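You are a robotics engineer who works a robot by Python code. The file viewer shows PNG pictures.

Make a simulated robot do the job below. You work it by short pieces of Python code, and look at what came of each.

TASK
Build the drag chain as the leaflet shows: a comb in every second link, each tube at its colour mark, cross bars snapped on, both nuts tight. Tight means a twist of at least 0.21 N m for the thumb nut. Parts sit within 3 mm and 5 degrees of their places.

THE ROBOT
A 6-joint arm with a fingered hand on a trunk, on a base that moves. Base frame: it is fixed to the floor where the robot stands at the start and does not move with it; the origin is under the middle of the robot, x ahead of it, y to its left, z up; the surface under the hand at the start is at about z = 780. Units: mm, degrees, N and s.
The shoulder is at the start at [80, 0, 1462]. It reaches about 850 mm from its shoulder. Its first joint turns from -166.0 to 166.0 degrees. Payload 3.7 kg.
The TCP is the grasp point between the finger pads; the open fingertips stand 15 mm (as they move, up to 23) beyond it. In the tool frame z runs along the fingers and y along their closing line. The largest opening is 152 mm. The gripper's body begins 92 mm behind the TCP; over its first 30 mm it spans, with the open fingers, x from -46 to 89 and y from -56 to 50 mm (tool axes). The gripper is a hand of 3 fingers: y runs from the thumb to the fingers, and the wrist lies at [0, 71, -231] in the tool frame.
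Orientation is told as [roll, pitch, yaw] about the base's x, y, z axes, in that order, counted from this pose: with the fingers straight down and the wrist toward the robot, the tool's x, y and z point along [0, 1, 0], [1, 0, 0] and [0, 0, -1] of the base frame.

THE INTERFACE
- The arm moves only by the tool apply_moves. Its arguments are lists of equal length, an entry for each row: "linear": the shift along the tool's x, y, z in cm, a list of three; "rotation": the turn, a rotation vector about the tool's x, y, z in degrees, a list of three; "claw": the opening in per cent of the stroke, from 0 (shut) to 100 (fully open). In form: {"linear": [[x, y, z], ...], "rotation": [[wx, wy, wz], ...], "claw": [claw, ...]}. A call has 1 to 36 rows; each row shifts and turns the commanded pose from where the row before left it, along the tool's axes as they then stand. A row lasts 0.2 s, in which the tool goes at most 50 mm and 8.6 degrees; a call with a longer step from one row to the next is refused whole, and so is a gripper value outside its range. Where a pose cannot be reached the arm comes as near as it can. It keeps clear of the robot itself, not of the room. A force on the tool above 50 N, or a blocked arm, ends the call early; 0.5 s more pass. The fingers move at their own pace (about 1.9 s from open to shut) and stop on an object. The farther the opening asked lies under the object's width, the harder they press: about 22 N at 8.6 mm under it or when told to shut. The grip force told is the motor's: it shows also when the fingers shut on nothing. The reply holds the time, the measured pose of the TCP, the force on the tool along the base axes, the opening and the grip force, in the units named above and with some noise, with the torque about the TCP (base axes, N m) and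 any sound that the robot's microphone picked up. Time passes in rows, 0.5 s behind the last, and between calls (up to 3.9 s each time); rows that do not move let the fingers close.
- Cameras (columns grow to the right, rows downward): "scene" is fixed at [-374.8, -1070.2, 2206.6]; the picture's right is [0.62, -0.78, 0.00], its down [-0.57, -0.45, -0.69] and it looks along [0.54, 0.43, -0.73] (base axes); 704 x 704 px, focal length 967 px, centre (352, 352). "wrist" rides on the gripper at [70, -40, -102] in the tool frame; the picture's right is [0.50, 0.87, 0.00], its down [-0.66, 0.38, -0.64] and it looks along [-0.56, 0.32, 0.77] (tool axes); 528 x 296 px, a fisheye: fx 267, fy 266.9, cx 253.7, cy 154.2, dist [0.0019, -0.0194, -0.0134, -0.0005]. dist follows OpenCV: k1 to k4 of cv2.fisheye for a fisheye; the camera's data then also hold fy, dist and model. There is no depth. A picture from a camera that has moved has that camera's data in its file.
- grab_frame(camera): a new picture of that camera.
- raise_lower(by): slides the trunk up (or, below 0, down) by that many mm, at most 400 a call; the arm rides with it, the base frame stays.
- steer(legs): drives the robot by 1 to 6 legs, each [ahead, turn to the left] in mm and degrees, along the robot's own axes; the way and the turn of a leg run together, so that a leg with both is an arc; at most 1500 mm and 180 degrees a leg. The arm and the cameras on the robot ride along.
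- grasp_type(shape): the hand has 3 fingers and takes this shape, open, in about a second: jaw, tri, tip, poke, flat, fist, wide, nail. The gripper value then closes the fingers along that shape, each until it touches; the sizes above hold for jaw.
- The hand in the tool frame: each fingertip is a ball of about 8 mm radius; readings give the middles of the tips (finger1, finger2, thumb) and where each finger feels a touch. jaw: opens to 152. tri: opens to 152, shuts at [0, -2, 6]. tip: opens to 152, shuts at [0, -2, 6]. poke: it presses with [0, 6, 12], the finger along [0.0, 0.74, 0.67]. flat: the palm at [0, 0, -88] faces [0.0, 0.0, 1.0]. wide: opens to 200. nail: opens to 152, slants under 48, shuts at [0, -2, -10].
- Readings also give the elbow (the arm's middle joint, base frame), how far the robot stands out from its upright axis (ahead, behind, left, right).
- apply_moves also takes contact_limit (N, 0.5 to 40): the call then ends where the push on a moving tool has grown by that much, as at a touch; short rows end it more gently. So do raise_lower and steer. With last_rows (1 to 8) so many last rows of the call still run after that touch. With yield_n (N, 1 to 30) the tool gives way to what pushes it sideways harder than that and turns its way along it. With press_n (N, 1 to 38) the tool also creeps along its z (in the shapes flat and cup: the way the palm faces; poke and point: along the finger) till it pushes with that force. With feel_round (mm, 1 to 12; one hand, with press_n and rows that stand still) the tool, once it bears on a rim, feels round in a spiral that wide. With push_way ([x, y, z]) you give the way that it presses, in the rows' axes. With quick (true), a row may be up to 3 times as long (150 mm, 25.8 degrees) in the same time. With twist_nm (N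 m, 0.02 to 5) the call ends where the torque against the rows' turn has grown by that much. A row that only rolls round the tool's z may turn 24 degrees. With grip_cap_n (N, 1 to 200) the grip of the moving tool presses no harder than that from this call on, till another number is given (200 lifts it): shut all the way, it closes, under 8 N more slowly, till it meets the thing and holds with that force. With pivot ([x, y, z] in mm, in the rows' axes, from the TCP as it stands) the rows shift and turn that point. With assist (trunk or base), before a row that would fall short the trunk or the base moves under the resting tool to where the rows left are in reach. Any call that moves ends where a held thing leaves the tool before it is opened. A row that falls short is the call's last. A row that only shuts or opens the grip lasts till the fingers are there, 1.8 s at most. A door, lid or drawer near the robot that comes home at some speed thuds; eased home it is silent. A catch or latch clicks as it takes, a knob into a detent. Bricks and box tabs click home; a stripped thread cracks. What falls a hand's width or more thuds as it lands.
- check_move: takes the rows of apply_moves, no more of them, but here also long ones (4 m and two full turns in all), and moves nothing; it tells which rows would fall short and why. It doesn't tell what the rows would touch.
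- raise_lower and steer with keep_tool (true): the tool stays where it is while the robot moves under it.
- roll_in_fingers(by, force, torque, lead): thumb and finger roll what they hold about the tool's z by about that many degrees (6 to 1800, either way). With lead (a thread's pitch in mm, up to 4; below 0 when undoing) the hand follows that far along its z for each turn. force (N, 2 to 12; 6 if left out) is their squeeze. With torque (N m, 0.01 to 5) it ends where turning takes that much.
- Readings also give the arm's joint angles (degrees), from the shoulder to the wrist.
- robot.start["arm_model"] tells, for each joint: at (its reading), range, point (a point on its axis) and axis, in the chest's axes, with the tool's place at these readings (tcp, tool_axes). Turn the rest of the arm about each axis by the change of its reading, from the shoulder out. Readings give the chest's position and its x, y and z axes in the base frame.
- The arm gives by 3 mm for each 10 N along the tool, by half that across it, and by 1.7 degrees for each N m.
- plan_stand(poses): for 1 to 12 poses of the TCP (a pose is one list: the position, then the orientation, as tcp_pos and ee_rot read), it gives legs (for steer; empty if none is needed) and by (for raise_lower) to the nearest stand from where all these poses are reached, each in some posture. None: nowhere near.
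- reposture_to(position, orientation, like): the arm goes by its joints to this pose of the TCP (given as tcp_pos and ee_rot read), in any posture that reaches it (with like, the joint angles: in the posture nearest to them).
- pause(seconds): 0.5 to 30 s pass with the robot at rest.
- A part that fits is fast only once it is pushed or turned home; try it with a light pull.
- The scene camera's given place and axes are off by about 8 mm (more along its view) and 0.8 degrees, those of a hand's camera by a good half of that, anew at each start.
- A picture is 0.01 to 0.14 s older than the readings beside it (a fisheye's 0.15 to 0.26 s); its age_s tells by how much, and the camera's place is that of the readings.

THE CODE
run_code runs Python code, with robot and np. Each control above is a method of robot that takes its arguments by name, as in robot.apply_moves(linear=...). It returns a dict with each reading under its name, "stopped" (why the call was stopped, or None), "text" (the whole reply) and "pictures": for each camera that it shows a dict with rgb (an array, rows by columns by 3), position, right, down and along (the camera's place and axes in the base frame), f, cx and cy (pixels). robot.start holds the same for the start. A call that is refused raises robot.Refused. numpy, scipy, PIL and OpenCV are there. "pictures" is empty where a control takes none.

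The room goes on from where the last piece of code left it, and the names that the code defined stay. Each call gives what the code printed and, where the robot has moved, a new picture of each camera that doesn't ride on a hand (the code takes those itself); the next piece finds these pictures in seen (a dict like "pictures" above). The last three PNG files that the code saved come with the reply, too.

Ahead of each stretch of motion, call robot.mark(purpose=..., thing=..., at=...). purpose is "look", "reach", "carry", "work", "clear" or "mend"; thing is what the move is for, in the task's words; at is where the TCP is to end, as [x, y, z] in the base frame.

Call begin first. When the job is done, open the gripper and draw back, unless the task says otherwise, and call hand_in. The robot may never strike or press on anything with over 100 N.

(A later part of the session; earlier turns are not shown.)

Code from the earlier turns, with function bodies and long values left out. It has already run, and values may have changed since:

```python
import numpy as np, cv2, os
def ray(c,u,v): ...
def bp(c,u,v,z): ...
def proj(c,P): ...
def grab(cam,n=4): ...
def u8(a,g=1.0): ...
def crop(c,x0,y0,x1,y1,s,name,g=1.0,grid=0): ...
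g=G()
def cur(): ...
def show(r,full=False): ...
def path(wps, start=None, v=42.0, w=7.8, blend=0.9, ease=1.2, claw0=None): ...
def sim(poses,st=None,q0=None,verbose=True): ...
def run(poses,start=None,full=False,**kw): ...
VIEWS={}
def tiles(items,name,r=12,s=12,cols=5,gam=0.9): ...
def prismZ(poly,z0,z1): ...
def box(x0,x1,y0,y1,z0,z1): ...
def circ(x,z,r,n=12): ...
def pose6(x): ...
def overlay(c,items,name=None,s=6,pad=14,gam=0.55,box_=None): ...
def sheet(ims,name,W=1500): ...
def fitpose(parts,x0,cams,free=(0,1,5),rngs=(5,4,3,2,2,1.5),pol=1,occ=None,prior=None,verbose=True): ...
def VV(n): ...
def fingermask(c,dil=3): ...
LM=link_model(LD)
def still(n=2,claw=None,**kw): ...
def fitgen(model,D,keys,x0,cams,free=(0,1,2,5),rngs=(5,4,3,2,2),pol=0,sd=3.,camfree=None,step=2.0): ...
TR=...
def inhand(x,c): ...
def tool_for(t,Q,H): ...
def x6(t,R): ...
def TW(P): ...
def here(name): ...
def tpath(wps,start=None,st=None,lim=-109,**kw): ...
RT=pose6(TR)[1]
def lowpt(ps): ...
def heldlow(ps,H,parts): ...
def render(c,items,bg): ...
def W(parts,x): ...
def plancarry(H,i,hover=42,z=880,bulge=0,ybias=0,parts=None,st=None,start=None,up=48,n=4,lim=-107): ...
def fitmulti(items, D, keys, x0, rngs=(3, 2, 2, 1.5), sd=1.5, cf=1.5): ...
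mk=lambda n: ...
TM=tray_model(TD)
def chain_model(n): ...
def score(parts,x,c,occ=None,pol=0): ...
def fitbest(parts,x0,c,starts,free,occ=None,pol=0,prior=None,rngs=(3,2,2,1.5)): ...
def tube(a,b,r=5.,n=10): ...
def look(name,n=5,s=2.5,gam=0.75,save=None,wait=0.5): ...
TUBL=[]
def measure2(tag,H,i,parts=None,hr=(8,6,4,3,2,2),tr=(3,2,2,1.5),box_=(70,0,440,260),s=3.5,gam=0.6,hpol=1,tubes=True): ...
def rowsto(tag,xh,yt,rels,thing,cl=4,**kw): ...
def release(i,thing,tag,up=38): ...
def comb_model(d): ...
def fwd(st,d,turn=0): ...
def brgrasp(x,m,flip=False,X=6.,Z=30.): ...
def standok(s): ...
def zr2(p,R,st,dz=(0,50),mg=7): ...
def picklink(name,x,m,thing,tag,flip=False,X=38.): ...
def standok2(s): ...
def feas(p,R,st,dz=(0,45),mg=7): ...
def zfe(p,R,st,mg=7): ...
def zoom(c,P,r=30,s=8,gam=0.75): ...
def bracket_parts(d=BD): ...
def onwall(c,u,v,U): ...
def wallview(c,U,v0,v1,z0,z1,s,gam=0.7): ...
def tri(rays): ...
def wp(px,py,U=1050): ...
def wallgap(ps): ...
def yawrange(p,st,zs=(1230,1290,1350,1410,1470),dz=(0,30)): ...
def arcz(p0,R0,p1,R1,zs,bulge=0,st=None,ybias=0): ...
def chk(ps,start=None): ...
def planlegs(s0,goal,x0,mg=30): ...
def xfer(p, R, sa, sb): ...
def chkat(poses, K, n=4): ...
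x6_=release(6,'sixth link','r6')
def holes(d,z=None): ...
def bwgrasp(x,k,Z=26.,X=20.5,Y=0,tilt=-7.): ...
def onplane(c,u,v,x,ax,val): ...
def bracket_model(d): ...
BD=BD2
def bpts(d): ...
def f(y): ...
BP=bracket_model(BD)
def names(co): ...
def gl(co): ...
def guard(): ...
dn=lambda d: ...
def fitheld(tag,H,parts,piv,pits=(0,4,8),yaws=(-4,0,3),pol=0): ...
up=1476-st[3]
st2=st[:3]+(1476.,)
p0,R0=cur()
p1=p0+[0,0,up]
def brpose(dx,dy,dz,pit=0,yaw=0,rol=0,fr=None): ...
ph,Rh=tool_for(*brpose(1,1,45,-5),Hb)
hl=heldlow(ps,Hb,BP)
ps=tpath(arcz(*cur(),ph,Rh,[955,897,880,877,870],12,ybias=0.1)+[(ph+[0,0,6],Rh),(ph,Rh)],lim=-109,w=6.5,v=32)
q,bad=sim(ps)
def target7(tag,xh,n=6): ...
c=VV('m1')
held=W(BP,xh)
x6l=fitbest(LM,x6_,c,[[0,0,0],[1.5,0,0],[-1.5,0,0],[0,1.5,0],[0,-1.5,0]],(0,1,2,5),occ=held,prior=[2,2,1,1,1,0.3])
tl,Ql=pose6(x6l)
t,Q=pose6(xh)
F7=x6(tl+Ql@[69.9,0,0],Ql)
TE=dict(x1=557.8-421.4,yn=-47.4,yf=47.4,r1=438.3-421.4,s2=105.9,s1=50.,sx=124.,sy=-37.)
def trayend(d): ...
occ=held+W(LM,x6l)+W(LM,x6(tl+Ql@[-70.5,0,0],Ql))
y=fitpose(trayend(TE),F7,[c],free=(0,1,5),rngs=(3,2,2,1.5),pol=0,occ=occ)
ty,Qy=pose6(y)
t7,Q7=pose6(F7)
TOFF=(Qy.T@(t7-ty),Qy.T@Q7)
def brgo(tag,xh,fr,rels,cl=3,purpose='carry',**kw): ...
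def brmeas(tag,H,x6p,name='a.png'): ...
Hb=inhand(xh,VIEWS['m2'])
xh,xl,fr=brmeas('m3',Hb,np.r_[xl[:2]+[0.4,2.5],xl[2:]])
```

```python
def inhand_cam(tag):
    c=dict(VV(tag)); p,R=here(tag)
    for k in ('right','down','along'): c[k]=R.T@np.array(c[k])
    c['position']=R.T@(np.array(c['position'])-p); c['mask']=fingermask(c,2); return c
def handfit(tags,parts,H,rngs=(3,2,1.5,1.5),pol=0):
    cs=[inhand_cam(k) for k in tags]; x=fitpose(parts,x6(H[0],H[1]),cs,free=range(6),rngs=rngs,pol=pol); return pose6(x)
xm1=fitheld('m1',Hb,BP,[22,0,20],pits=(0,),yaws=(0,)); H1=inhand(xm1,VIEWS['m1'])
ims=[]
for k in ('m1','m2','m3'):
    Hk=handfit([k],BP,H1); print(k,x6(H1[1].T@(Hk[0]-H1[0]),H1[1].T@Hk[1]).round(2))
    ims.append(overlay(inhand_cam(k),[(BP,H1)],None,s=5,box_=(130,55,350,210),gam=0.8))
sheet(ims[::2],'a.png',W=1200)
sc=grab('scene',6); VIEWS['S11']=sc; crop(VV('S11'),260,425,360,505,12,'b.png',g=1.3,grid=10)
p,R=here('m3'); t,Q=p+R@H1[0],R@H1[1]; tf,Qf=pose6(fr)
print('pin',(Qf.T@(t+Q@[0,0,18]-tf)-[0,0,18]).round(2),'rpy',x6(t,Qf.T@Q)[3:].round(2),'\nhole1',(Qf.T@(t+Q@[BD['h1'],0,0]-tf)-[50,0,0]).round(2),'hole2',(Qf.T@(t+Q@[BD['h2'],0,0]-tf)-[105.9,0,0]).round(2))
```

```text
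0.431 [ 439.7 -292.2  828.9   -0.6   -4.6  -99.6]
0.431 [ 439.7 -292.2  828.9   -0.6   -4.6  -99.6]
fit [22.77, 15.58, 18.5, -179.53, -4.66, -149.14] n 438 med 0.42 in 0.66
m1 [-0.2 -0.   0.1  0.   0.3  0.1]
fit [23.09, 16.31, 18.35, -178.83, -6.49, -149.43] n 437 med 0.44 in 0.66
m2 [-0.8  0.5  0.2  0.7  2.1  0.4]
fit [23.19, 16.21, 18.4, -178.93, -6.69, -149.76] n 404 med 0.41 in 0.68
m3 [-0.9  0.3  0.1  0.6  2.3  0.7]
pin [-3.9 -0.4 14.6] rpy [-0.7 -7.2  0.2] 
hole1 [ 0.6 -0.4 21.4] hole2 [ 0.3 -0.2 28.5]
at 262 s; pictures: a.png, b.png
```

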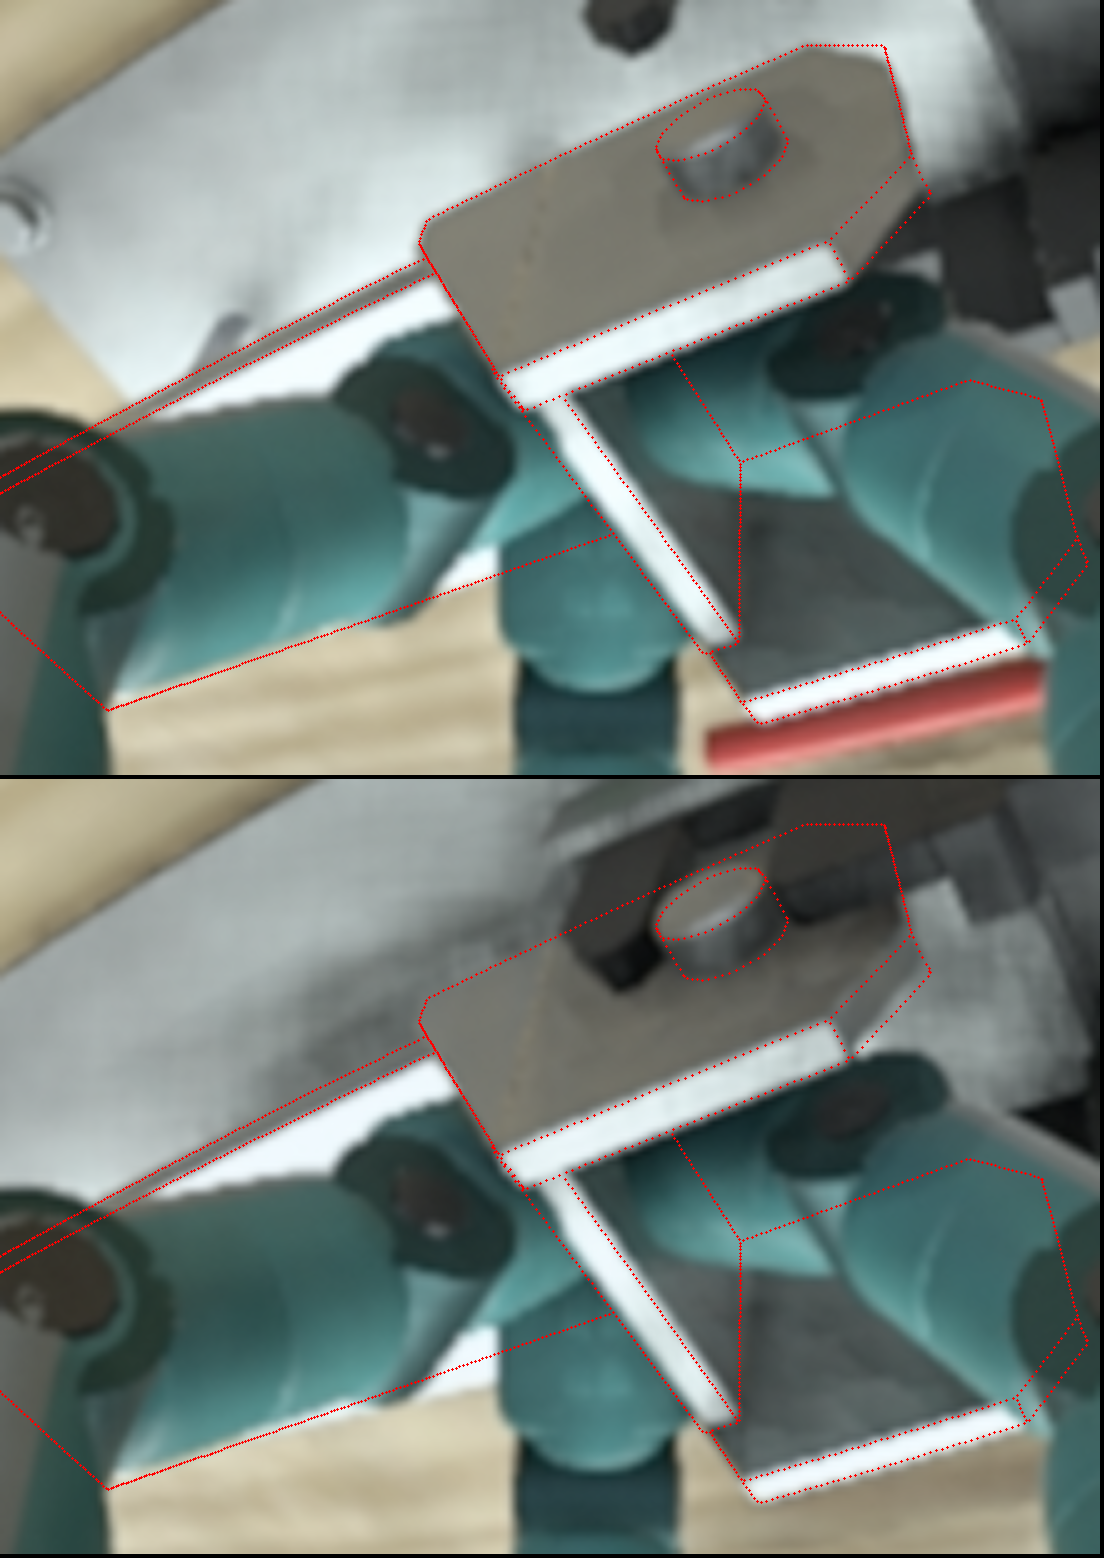

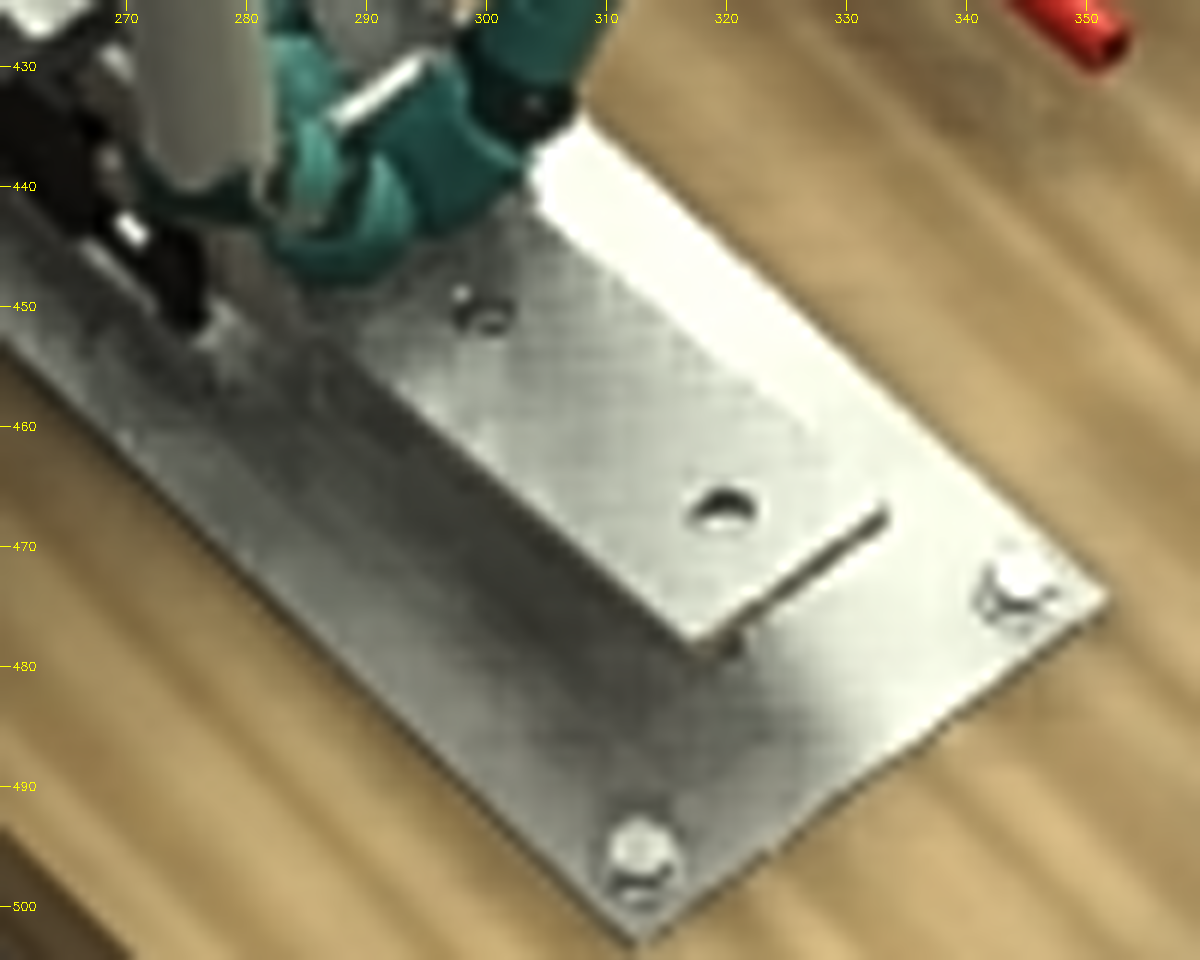

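```python
cA=VV('S9'); cB=VV('S11')
tiles([(cA,301,457,'stud1'),(cA,321,476,'stud2'),(cB,299.9,450.7,'hole1'),(cB,319.7,467.3,'hole2')],'a.png',r=8,s=24,cols=4,gam=1.3)
for X in (471.4,527.3):
    print([np.ravel(proj(cA,TW([X,1.4,z]))).round(1).tolist() for z in (0,18.3,26,33)])
```

```text
[[301.1, 458.7], [300.9, 452.6], [300.8, 450.0], [300.7, 447.7]]
[[321.0, 477.2], [320.9, 471.2], [320.8, 468.6], [320.8, 466.3]]
at 262 s; pictures: a.png
```

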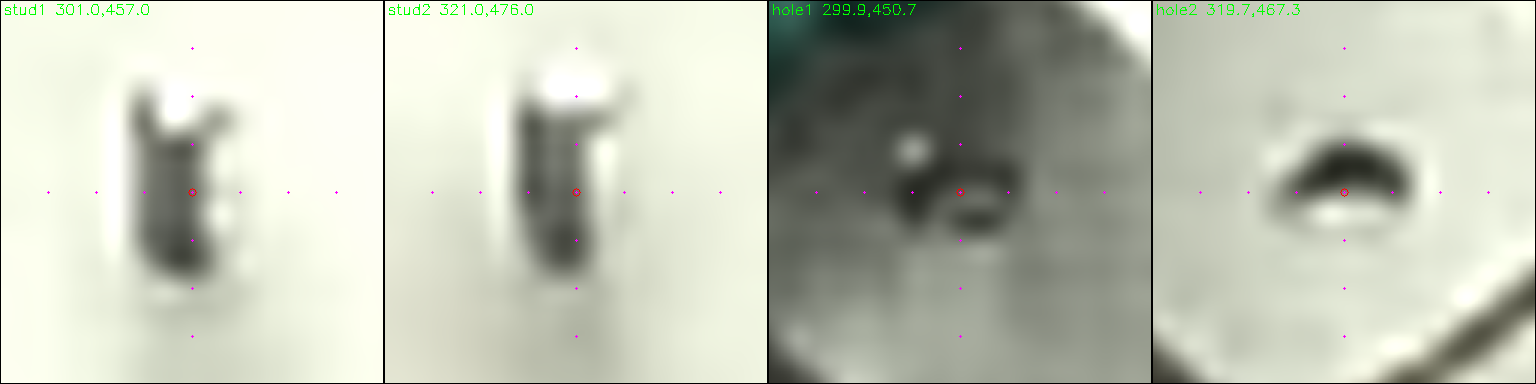

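```python
p,R=here('m3'); xh=x6(p+R@H1[0],R@H1[1])
r=brgo('m3',xh,fr,[[-3.7,0,15.6,-5.5,0.7],[-3.5,0,16.6,-3.8,0.75],[-3.3,0,17,-2.4,0.75],[-3.3,0,15,-2.2,0.75],[-3.2,0,13,-2,0.75],[-3.1,0,11,-1.8,0.75]],cl=3)
def brcheck(tag,xl):
    look(tag); c=VV(tag); p,R=here(tag); xh=x6(p+R@H1[0],R@H1[1]); held=W(BP,xh); print(g.last['mean force'],g.last['ft_torque'])
    xl=fitpose(LM,xl,[c],free=(0,1,2,5),rngs=(5,4,3,2,2,1.5),pol=0,occ=held,prior=[3,3,1.5,1,1,0.4]); tl,Ql=pose6(xl)
    occ=held+W(LM,xl)+W(LM,x6(tl+Ql@[-70,0,0],Ql)); y0=F7.copy(); y0[2]=xl[2]
    y=fitpose(trayend(TE),y0,[c],free=(0,1,5),rngs=(5,4,3,2,2,1.5),pol=0,occ=occ); ty,Qy=pose6(y); fr=x6(ty+Qy@TOFF[0],Qy@TOFF[1]); tf,Qf=pose6(fr); t,Q=pose6(xh)
    print('pin',(Qf.T@(t+Q@[0,0,18]-tf)-[0,0,18]).round(2),'rpy',x6(t,Qf.T@Q)[3:].round(2),'slot',(Qf.T@(tl+Ql@[69.9,0,0]-tf)).round(2),'\nhole1',(Qf.T@(t+Q@[BD['h1'],0,0]-tf)-[50,0,0]).round(2),'hole2',(Qf.T@(t+Q@[BD['h2'],0,0]-tf)-[105.9,0,0]).round(2))
    overlay(c,[(BP,pose6(xh),W(LM,xl)),(LM,pose6(xl),held),(trayend(TE),pose6(y),occ)],'a.png',s=4,box_=(70,0,450,230),gam=0.7)
    VIEWS['S'+tag]=grab('scene',6); crop(VV('S'+tag),260,425,360,505,12,'b.png',g=1.3,grid=10)
    return xh,xl,fr
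xh,xl,fr=brcheck('m4',xl)
```

```text
STOP: None time_s 263.2 | tcp_pos [432.9, -316.7, 815.0] | ee_rot [-5.3, 3.5, 21.8] | force [-0.1, 0.1, -3.0] | ft_torque [0.05, 0.01, 0.0] | opening 9.8 | grasp_force 22.1 | fingertips [[10.0, 6.2, 4.3], [-6.0, 3.4, 3.0], [-0.1, -5.9, 3.0]] | joint angles [68.8, -16.8, 0.0, 92.0, -45.6, -69.4, -82.1] | chest position [382.7, -80.0, 1478.0]
   > touch: [[6.2, 3.1, 4.7], [-1.6, 1.9, 3.6], [1.4, -3.0, 2.3]]
   > joints allow a turn about the tool's z of: [280.0, -50.0]
[-0.09, -0.33, -3.11] [0.07, 0.0, 0.01]
fit [450.43, -219.93, 782.34, 0.09, -0.04, -98.95] n 744 med 0.48 in 0.64
fit [439.03, -293.41, 782.34, 0.09, -0.04, -99.57] n 721 med 0.36 in 0.73
pin [-3.5  0.  10.8] rpy [-0.  -1.8  0.7] slot [-4.   0.7  0.1] 
hole1 [-0.3  0.6 12.4] hole2 [-0.2  1.3 14.1]
at 264 s; pictures: scene, a.png, b.png
```

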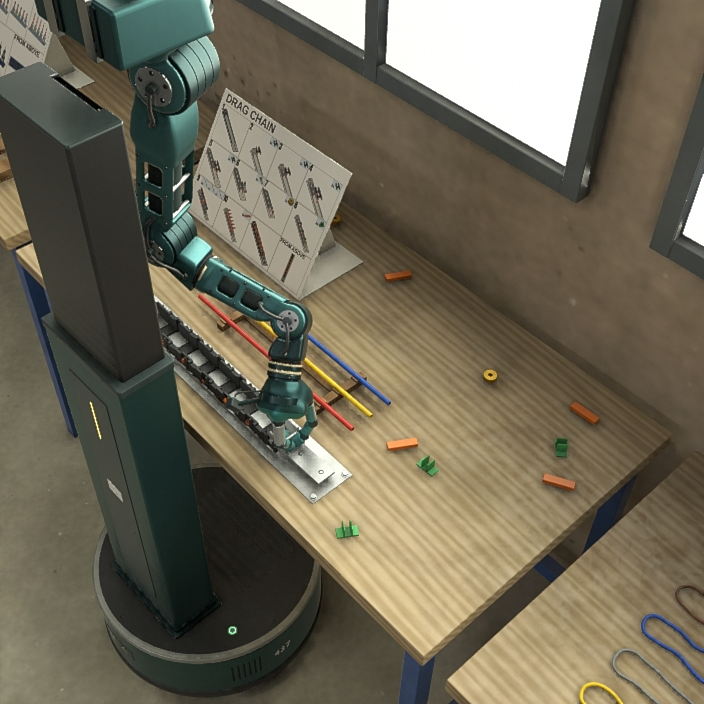

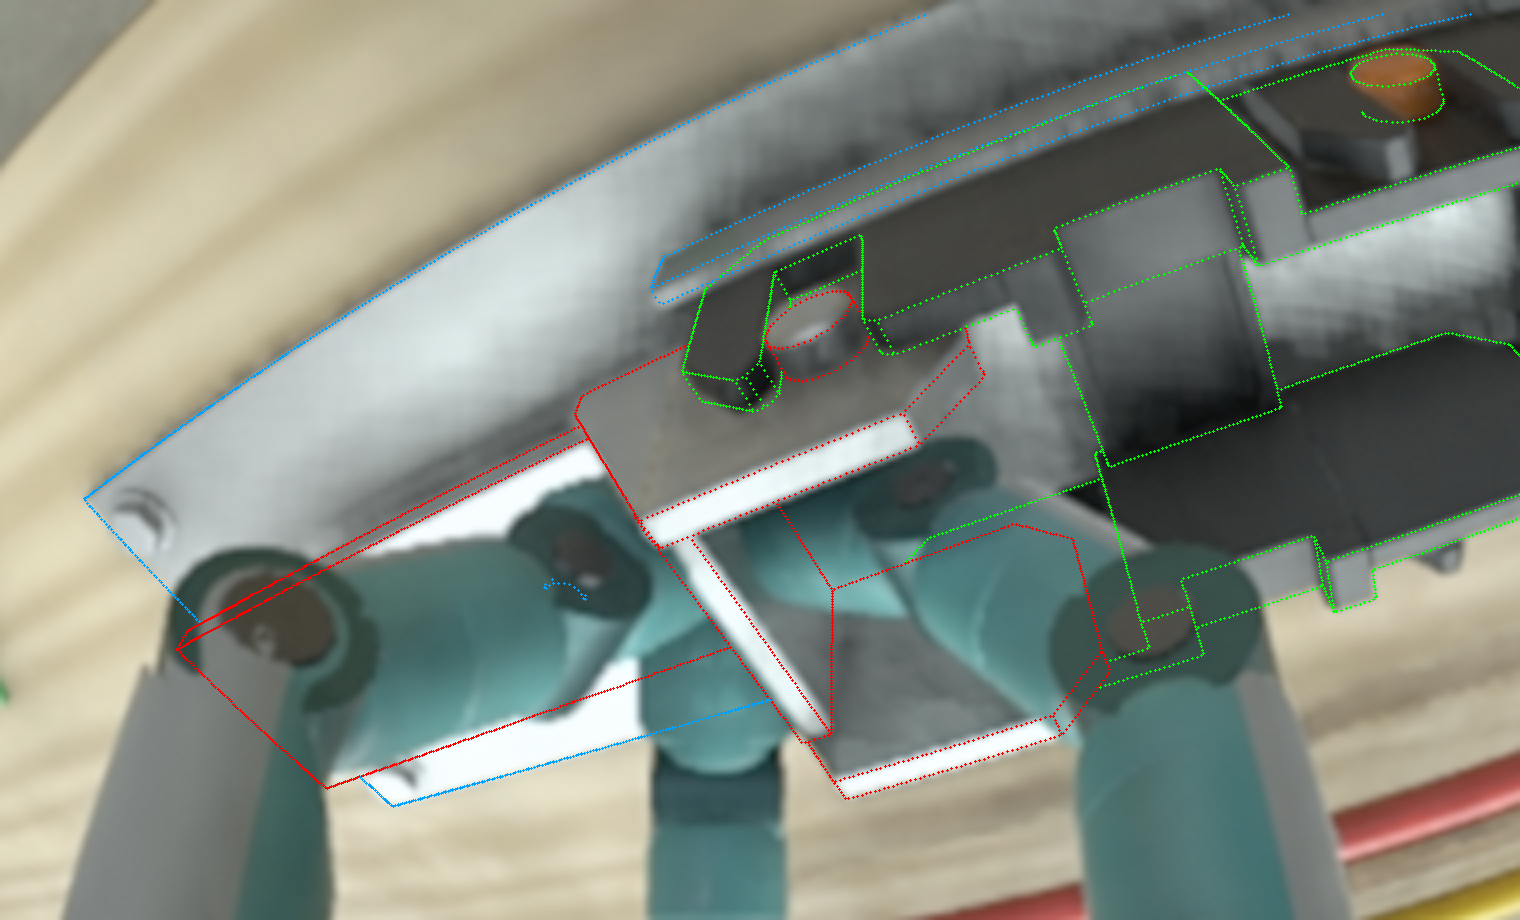

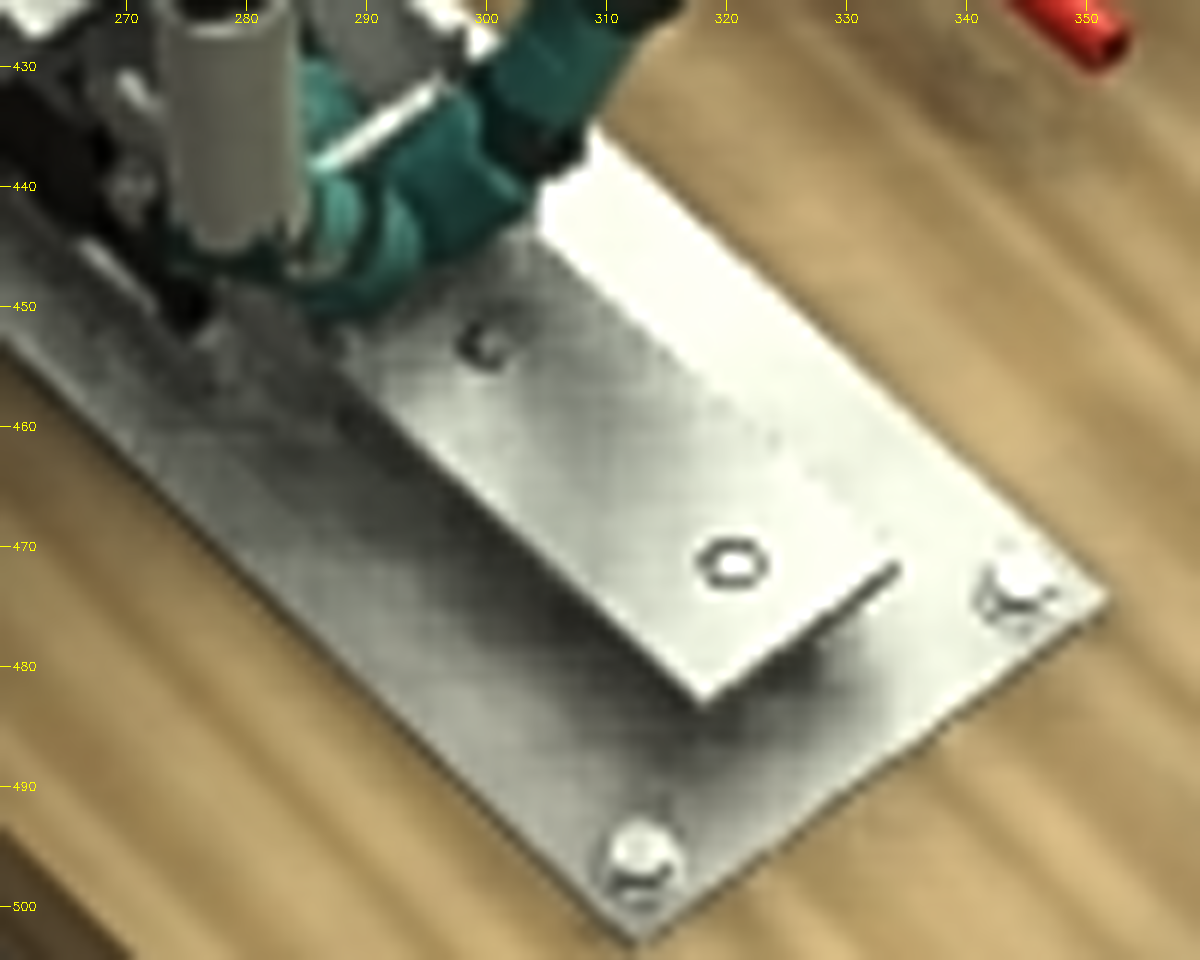

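```python
r=brgo('m4',xh,fr,[[-3.2,0,8,-1.2,0.7],[-3,0,5,-0.6,0.7],[-2.9,0,2,0,0.7],[-2.9,0,-0.5,0.3,0.7],[-2.9,0,-3,0.5,0.7]],cl=7)
xh,xl,fr=brcheck('m5',xl)
```

```text
STOP: stopped in row 5: the force on the tool changed by as much as was asked; the commanded pose now lies on the row's line, as far along as the tool got time_s 265.5 | tcp_pos [432.0, -315.3, 803.3] | ee_rot [-3.7, 2.1, 22.0] | force [-0.2, 0.6, -2.7] | ft_torque [0.09, 0.0, 0.01] | opening 9.8 | grasp_force 22.1 | fingertips [[10.0, 6.2, 4.3], [-6.0, 3.4, 3.0], [-0.1, -5.9, 3.0]] | joint angles [70.1, -15.0, 0.0, 88.5, -44.5, -68.5, -83.5] | chest position [382.7, -79.9, 1478.0]
   > touch: [[6.6, 3.5, 5.1], [-1.7, 2.2, 2.6], -]
   > joints allow a turn about the tool's z of: [280.0, -50.0]
   > stopped in row 5: the force on the tool changed by as much as was asked; the commanded pose now lies on the row's line, as far along as the tool got
[-0.01, 0.03, -1.58] [0.01, 0.01, 0.02]
fit [449.46, -220.93, 782.48, 0.09, -0.04, -98.73] n 788 med 0.46 in 0.66
fit [438.46, -294.0, 782.48, 0.09, -0.04, -99.45] n 774 med 0.42 in 0.74
pin [-3.1  0.1  0.1] rpy [0.3 0.3 0.7] slot [-3.6  0.7  0.1] 
hole1 [-0.6  0.9 -0.2] hole2 [-0.4  1.6 -0.5]
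at 266 s; pictures: scene, a.png, b.png
```

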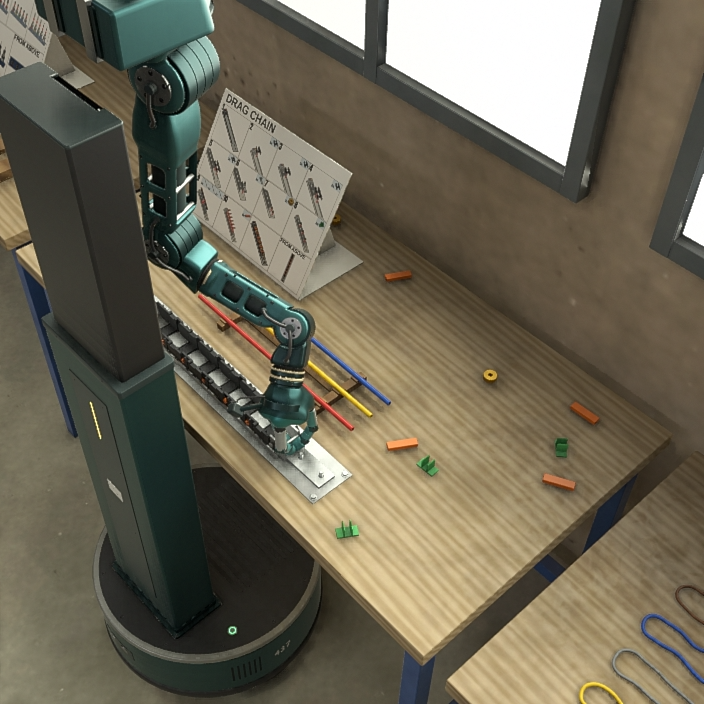

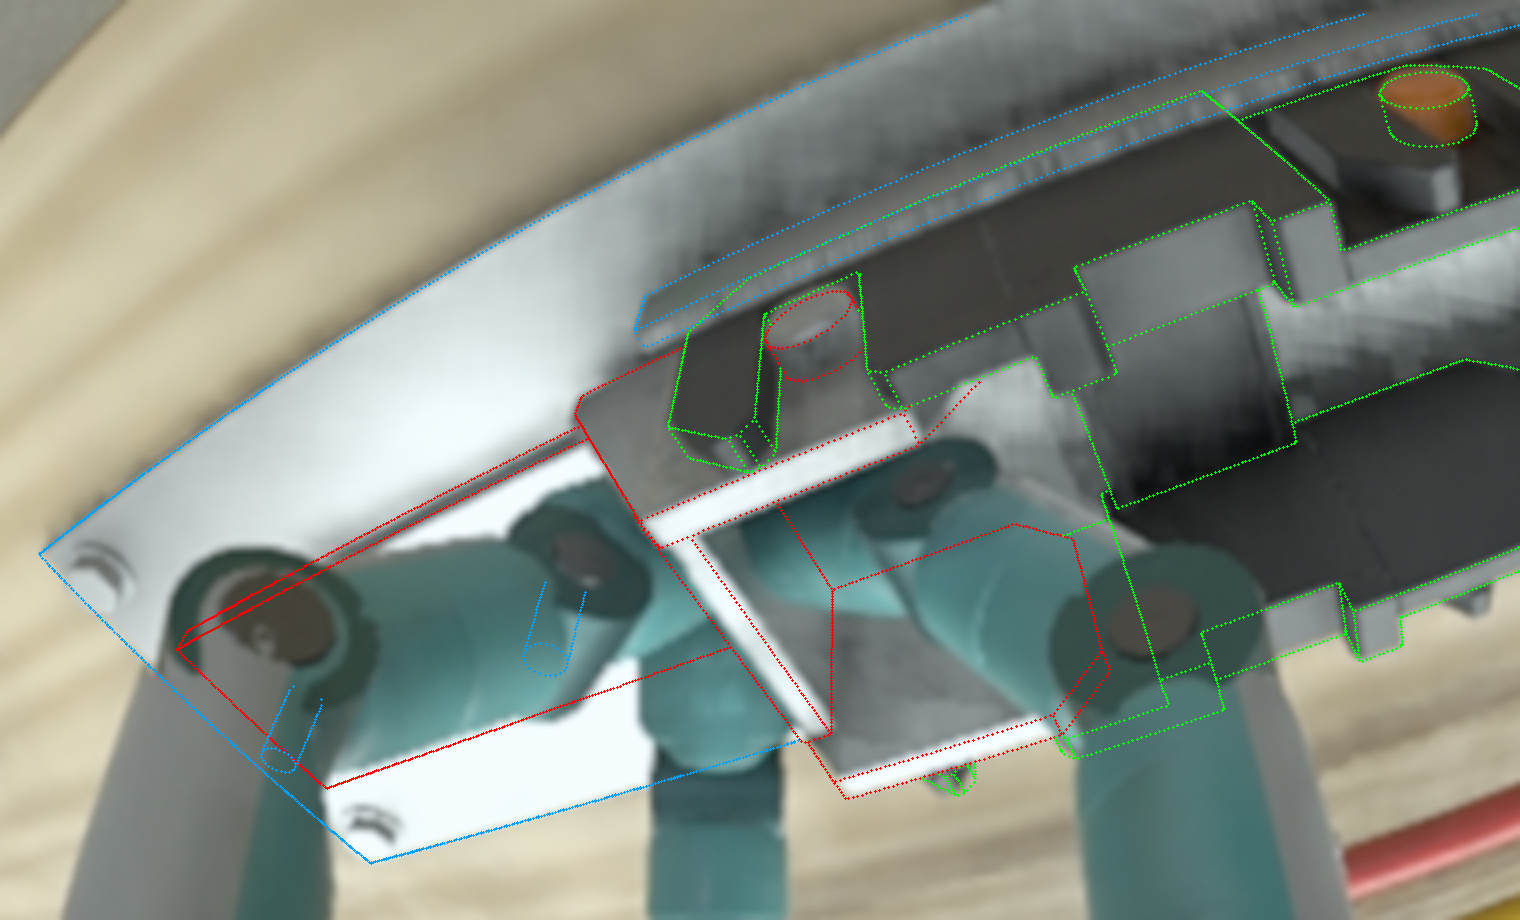

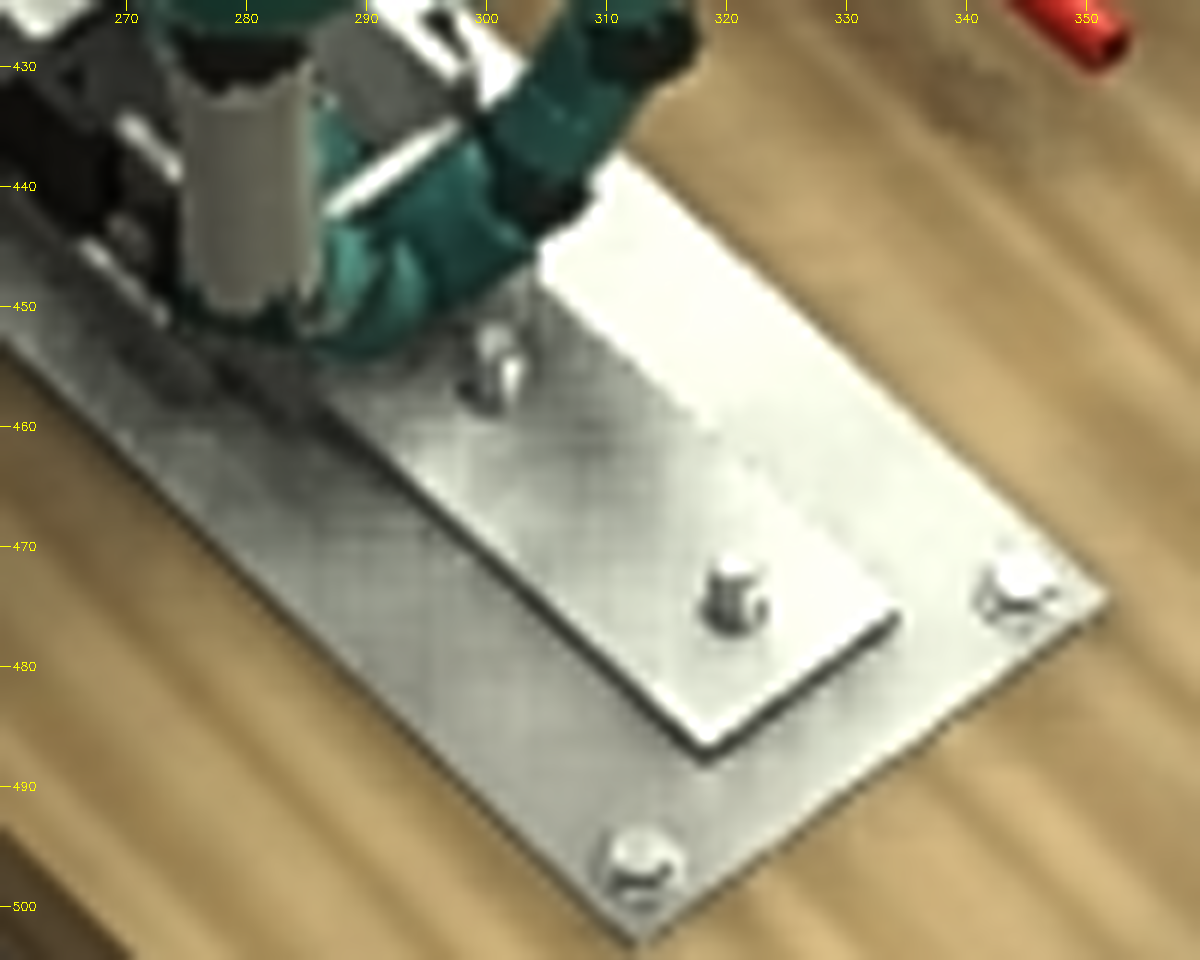

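```python
p0,R0=cur(); robot.mark(purpose='clear',thing='end bracket',at=(p0+[0,0,48]).round(1).tolist())
show(still(1,7)); p0,R0=cur()
r=run(path([(p0+[0,0,10],R0,9),(p0+[0,0,26],R0,16),(p0+[0,0,50],R0,30)],v=14)); look('m6')
c=VV('m6'); xb=fitbest(BP,x6(*brpose(-3,0,0,0,0.3,fr=fr)),c,[[0,0,0],[1.5,0,0],[-1.5,0,0],[0,1.5,0],[0,-1.5,0]],(0,1,2,5),prior=[2,2,2,1,1,0.3])
overlay(c,[(BP,pose6(xb))],'a.png',s=3,box_=(0,0,528,296),gam=0.9); print(xb, RT.T@(xb[:3]-TR[:3]))
tiles([(VV('k1'),433,156,'k1 nut1'),(VV('c1'),208,197,'c1 nut1'),(VV('k1'),17,211,'k1 nut2'),(VV('S9'),490,375.5,'S nut1'),(VV('S9'),335.5,218,'S nut2'),(VV('k2'),445,190,'k2')],'b.png',r=22,s=10,cols=3,gam=0.7)
```

```text
STOP: None time_s 266.8 | tcp_pos [432.7, -315.8, 803.3] | ee_rot [-3.2, 2.3, 22.0] | force [-0.3, 0.1, 1.9] | ft_torque [0.0, 0.02, -0.02] | opening 9.5 | grasp_force 0.0 | fingertips [[12.4, 7.5, 6.2], [-6.0, 2.8, 5.1], [-0.2, -7.5, 4.4]] | joint angles [69.9, -14.6, 0.0, 88.2, -44.7, -69.0, -83.6] | chest position [382.6, -79.6, 1478.1]
   > mean force: [-0.05, -0.32, 0.37]
   > touch: [[6.1, 3.7, 6.9], -, [0.3, -2.9, 3.6]]
   > joints allow a turn about the tool's z of: [280.0, -50.0]
STOP: None time_s 268.3 | tcp_pos [432.4, -316.0, 854.0] | ee_rot [-3.2, 2.3, 22.0] | force [0.0, 1.0, 0.1] | ft_torque [-0.02, 0.0, 0.01] | opening 45.1 | grasp_force 0.1 | fingertips [[26.7, 16.1, 5.7], [-25.9, 15.5, 6.3], [-0.9, -31.0, 6.2]] | joint angles [70.0, -17.3, 0.0, 101.7, -42.3, -76.7, -91.5] | chest position [383.3, -80.1, 1478.1]
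   > joints allow a turn about the tool's z of: [70.0, -50.0]
  score 0.339 [-0.05, -0.5, 1.01, 0.0, 0.0, 0.98]
  score 0.338 [-0.04, -0.49, 1.0, 0.0, 0.0, 0.97]
  score 0.338 [-0.07, -0.56, 1.13, 0.0, 0.0, 1.01]
  score 0.338 [-0.04, -0.49, 1.01, 0.0, 0.0, 0.97]
[ 437.6 -290.3  783.5    0.1   -0.   -98.3] [418.8  -0.7   1. ]
at 269 s; pictures: scene, a.png, b.png
```

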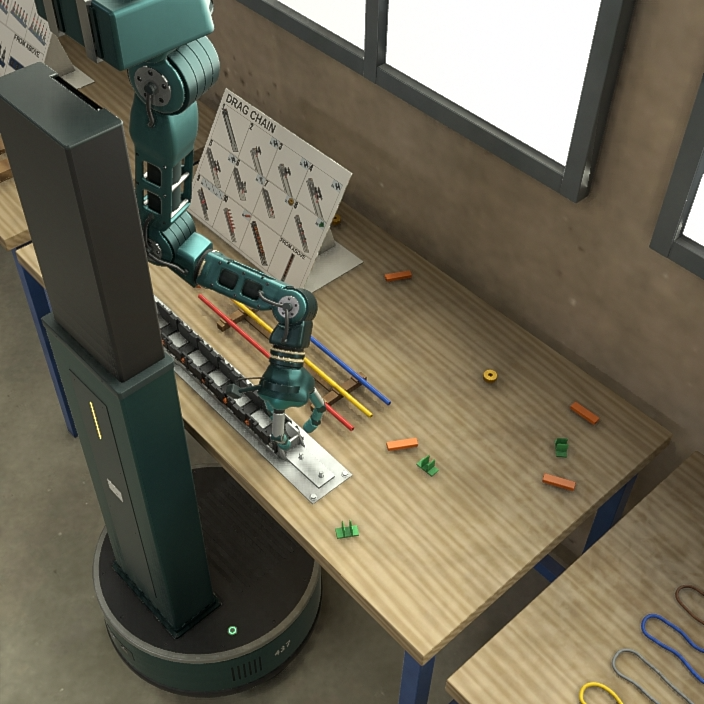

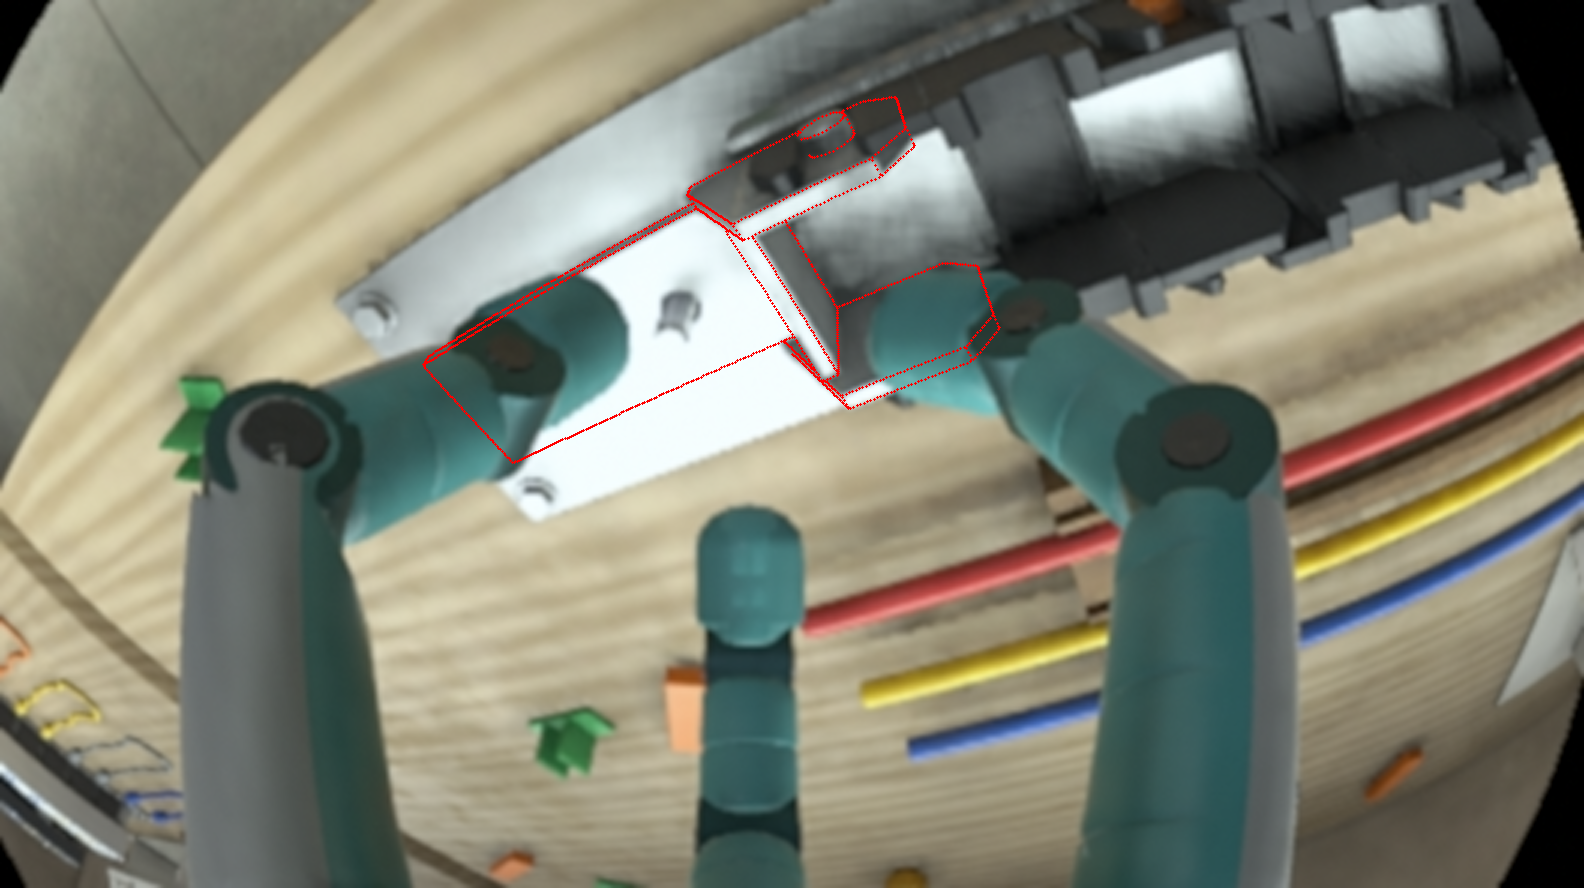

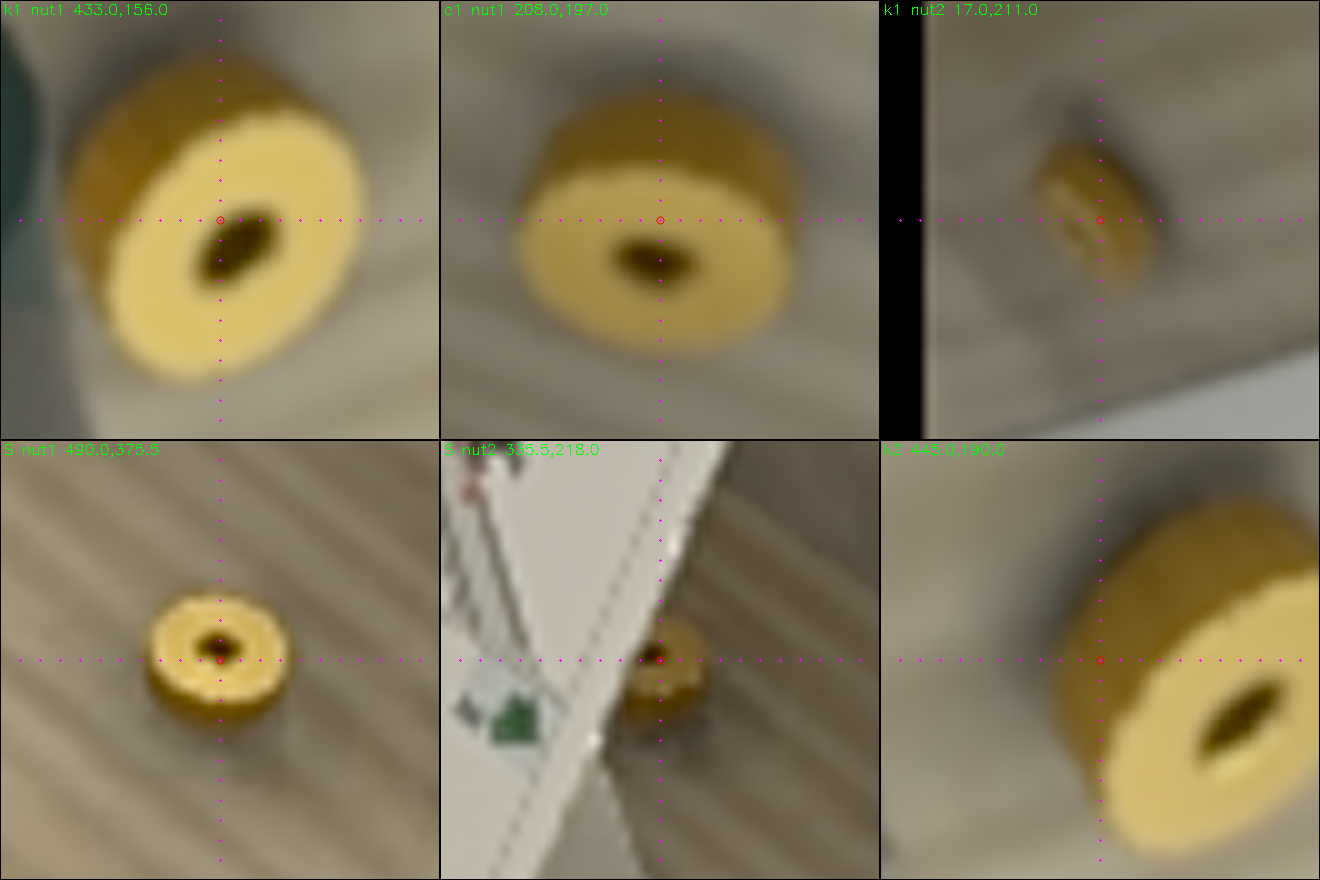

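```python
def rays(obs): return [(np.array(VV(k)['position']),ray(VV(k),u,v)) for k,u,v in obs]
print('nut1 top',tri(rays([('k1',434.6,158.7),('c1',207.4,201.2),('S9',489.9,374.3),('k2',459.2,195.8)])))
print('nut2 top',tri(rays([('k1',14.6,212.3),('S9',334.7,217.6)])), bp(VV('S9'),334.7,217.6,789))
ND=dict(r=14.5,h=11.)
def nut_model(d): return [prismZ(circ(0,0,d['r'],24),0,d['h'])]
cs=[]
for k in ('k1','c1','k2'):
    c=VV(k); c['mask']=fingermask(c,1)&False; cs.append(c)
X1,_=tri(rays([('k1',434.6,158.7),('c1',207.4,201.2),('S9',489.9,374.3),('k2',459.2,195.8)]))
xn1,ND=fitgen(nut_model,ND,['r','h'],np.r_[X1[:2],778.3,0,0,0],cs,free=(0,1),rngs=(4,3,2,2),sd=3.,camfree=1.,step=1.)
NM=nut_model(ND)
ims=[overlay(c,[(NM,pose6(xn1))],None,s=8,gam=0.7,pad=6) for c in cs]
sheet(ims,'a.png',W=1500)
ims=[]
for k in ('k1','k2','k10','c3','b1','d1'):
    c=VV(k); ims.append(np.ascontiguousarray(u8(cv2.resize(c['rgb'].astype(np.float32),None,fx=1.6,fy=1.6,interpolation=cv2.INTER_CUBIC),0.7)))
sheet(ims,'b.png',W=1750)
```

```text
nut1 top (array([ 820.2, -502.8,  792.9]), [np.float64(0.675265744662268), np.float64(0.730310186636681), np.float64(0.3248904748103753), np.float64(0.8060170281750734)])
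nut2 top (array([1006.9,   47.9,  792. ]), [np.float64(0.4323852871126941), np.float64(0.4323852871127275)]) [1009.2   50.   789. ]
pose [821.17, -502.51, 778.3, 0.0, 0.0, 0.0] {'r': 13.6, 'h': 17.0} [[-0.0, 0.0, -0.2, 0.0, -0.0, -0.0], [0.3, 2.3, 0.0, -0.0, 0.0, -0.0], [0.9, 1.3, -0.8, -0.0, 0.0, 0.0]]
at 269 s; pictures: a.png, b.png
```

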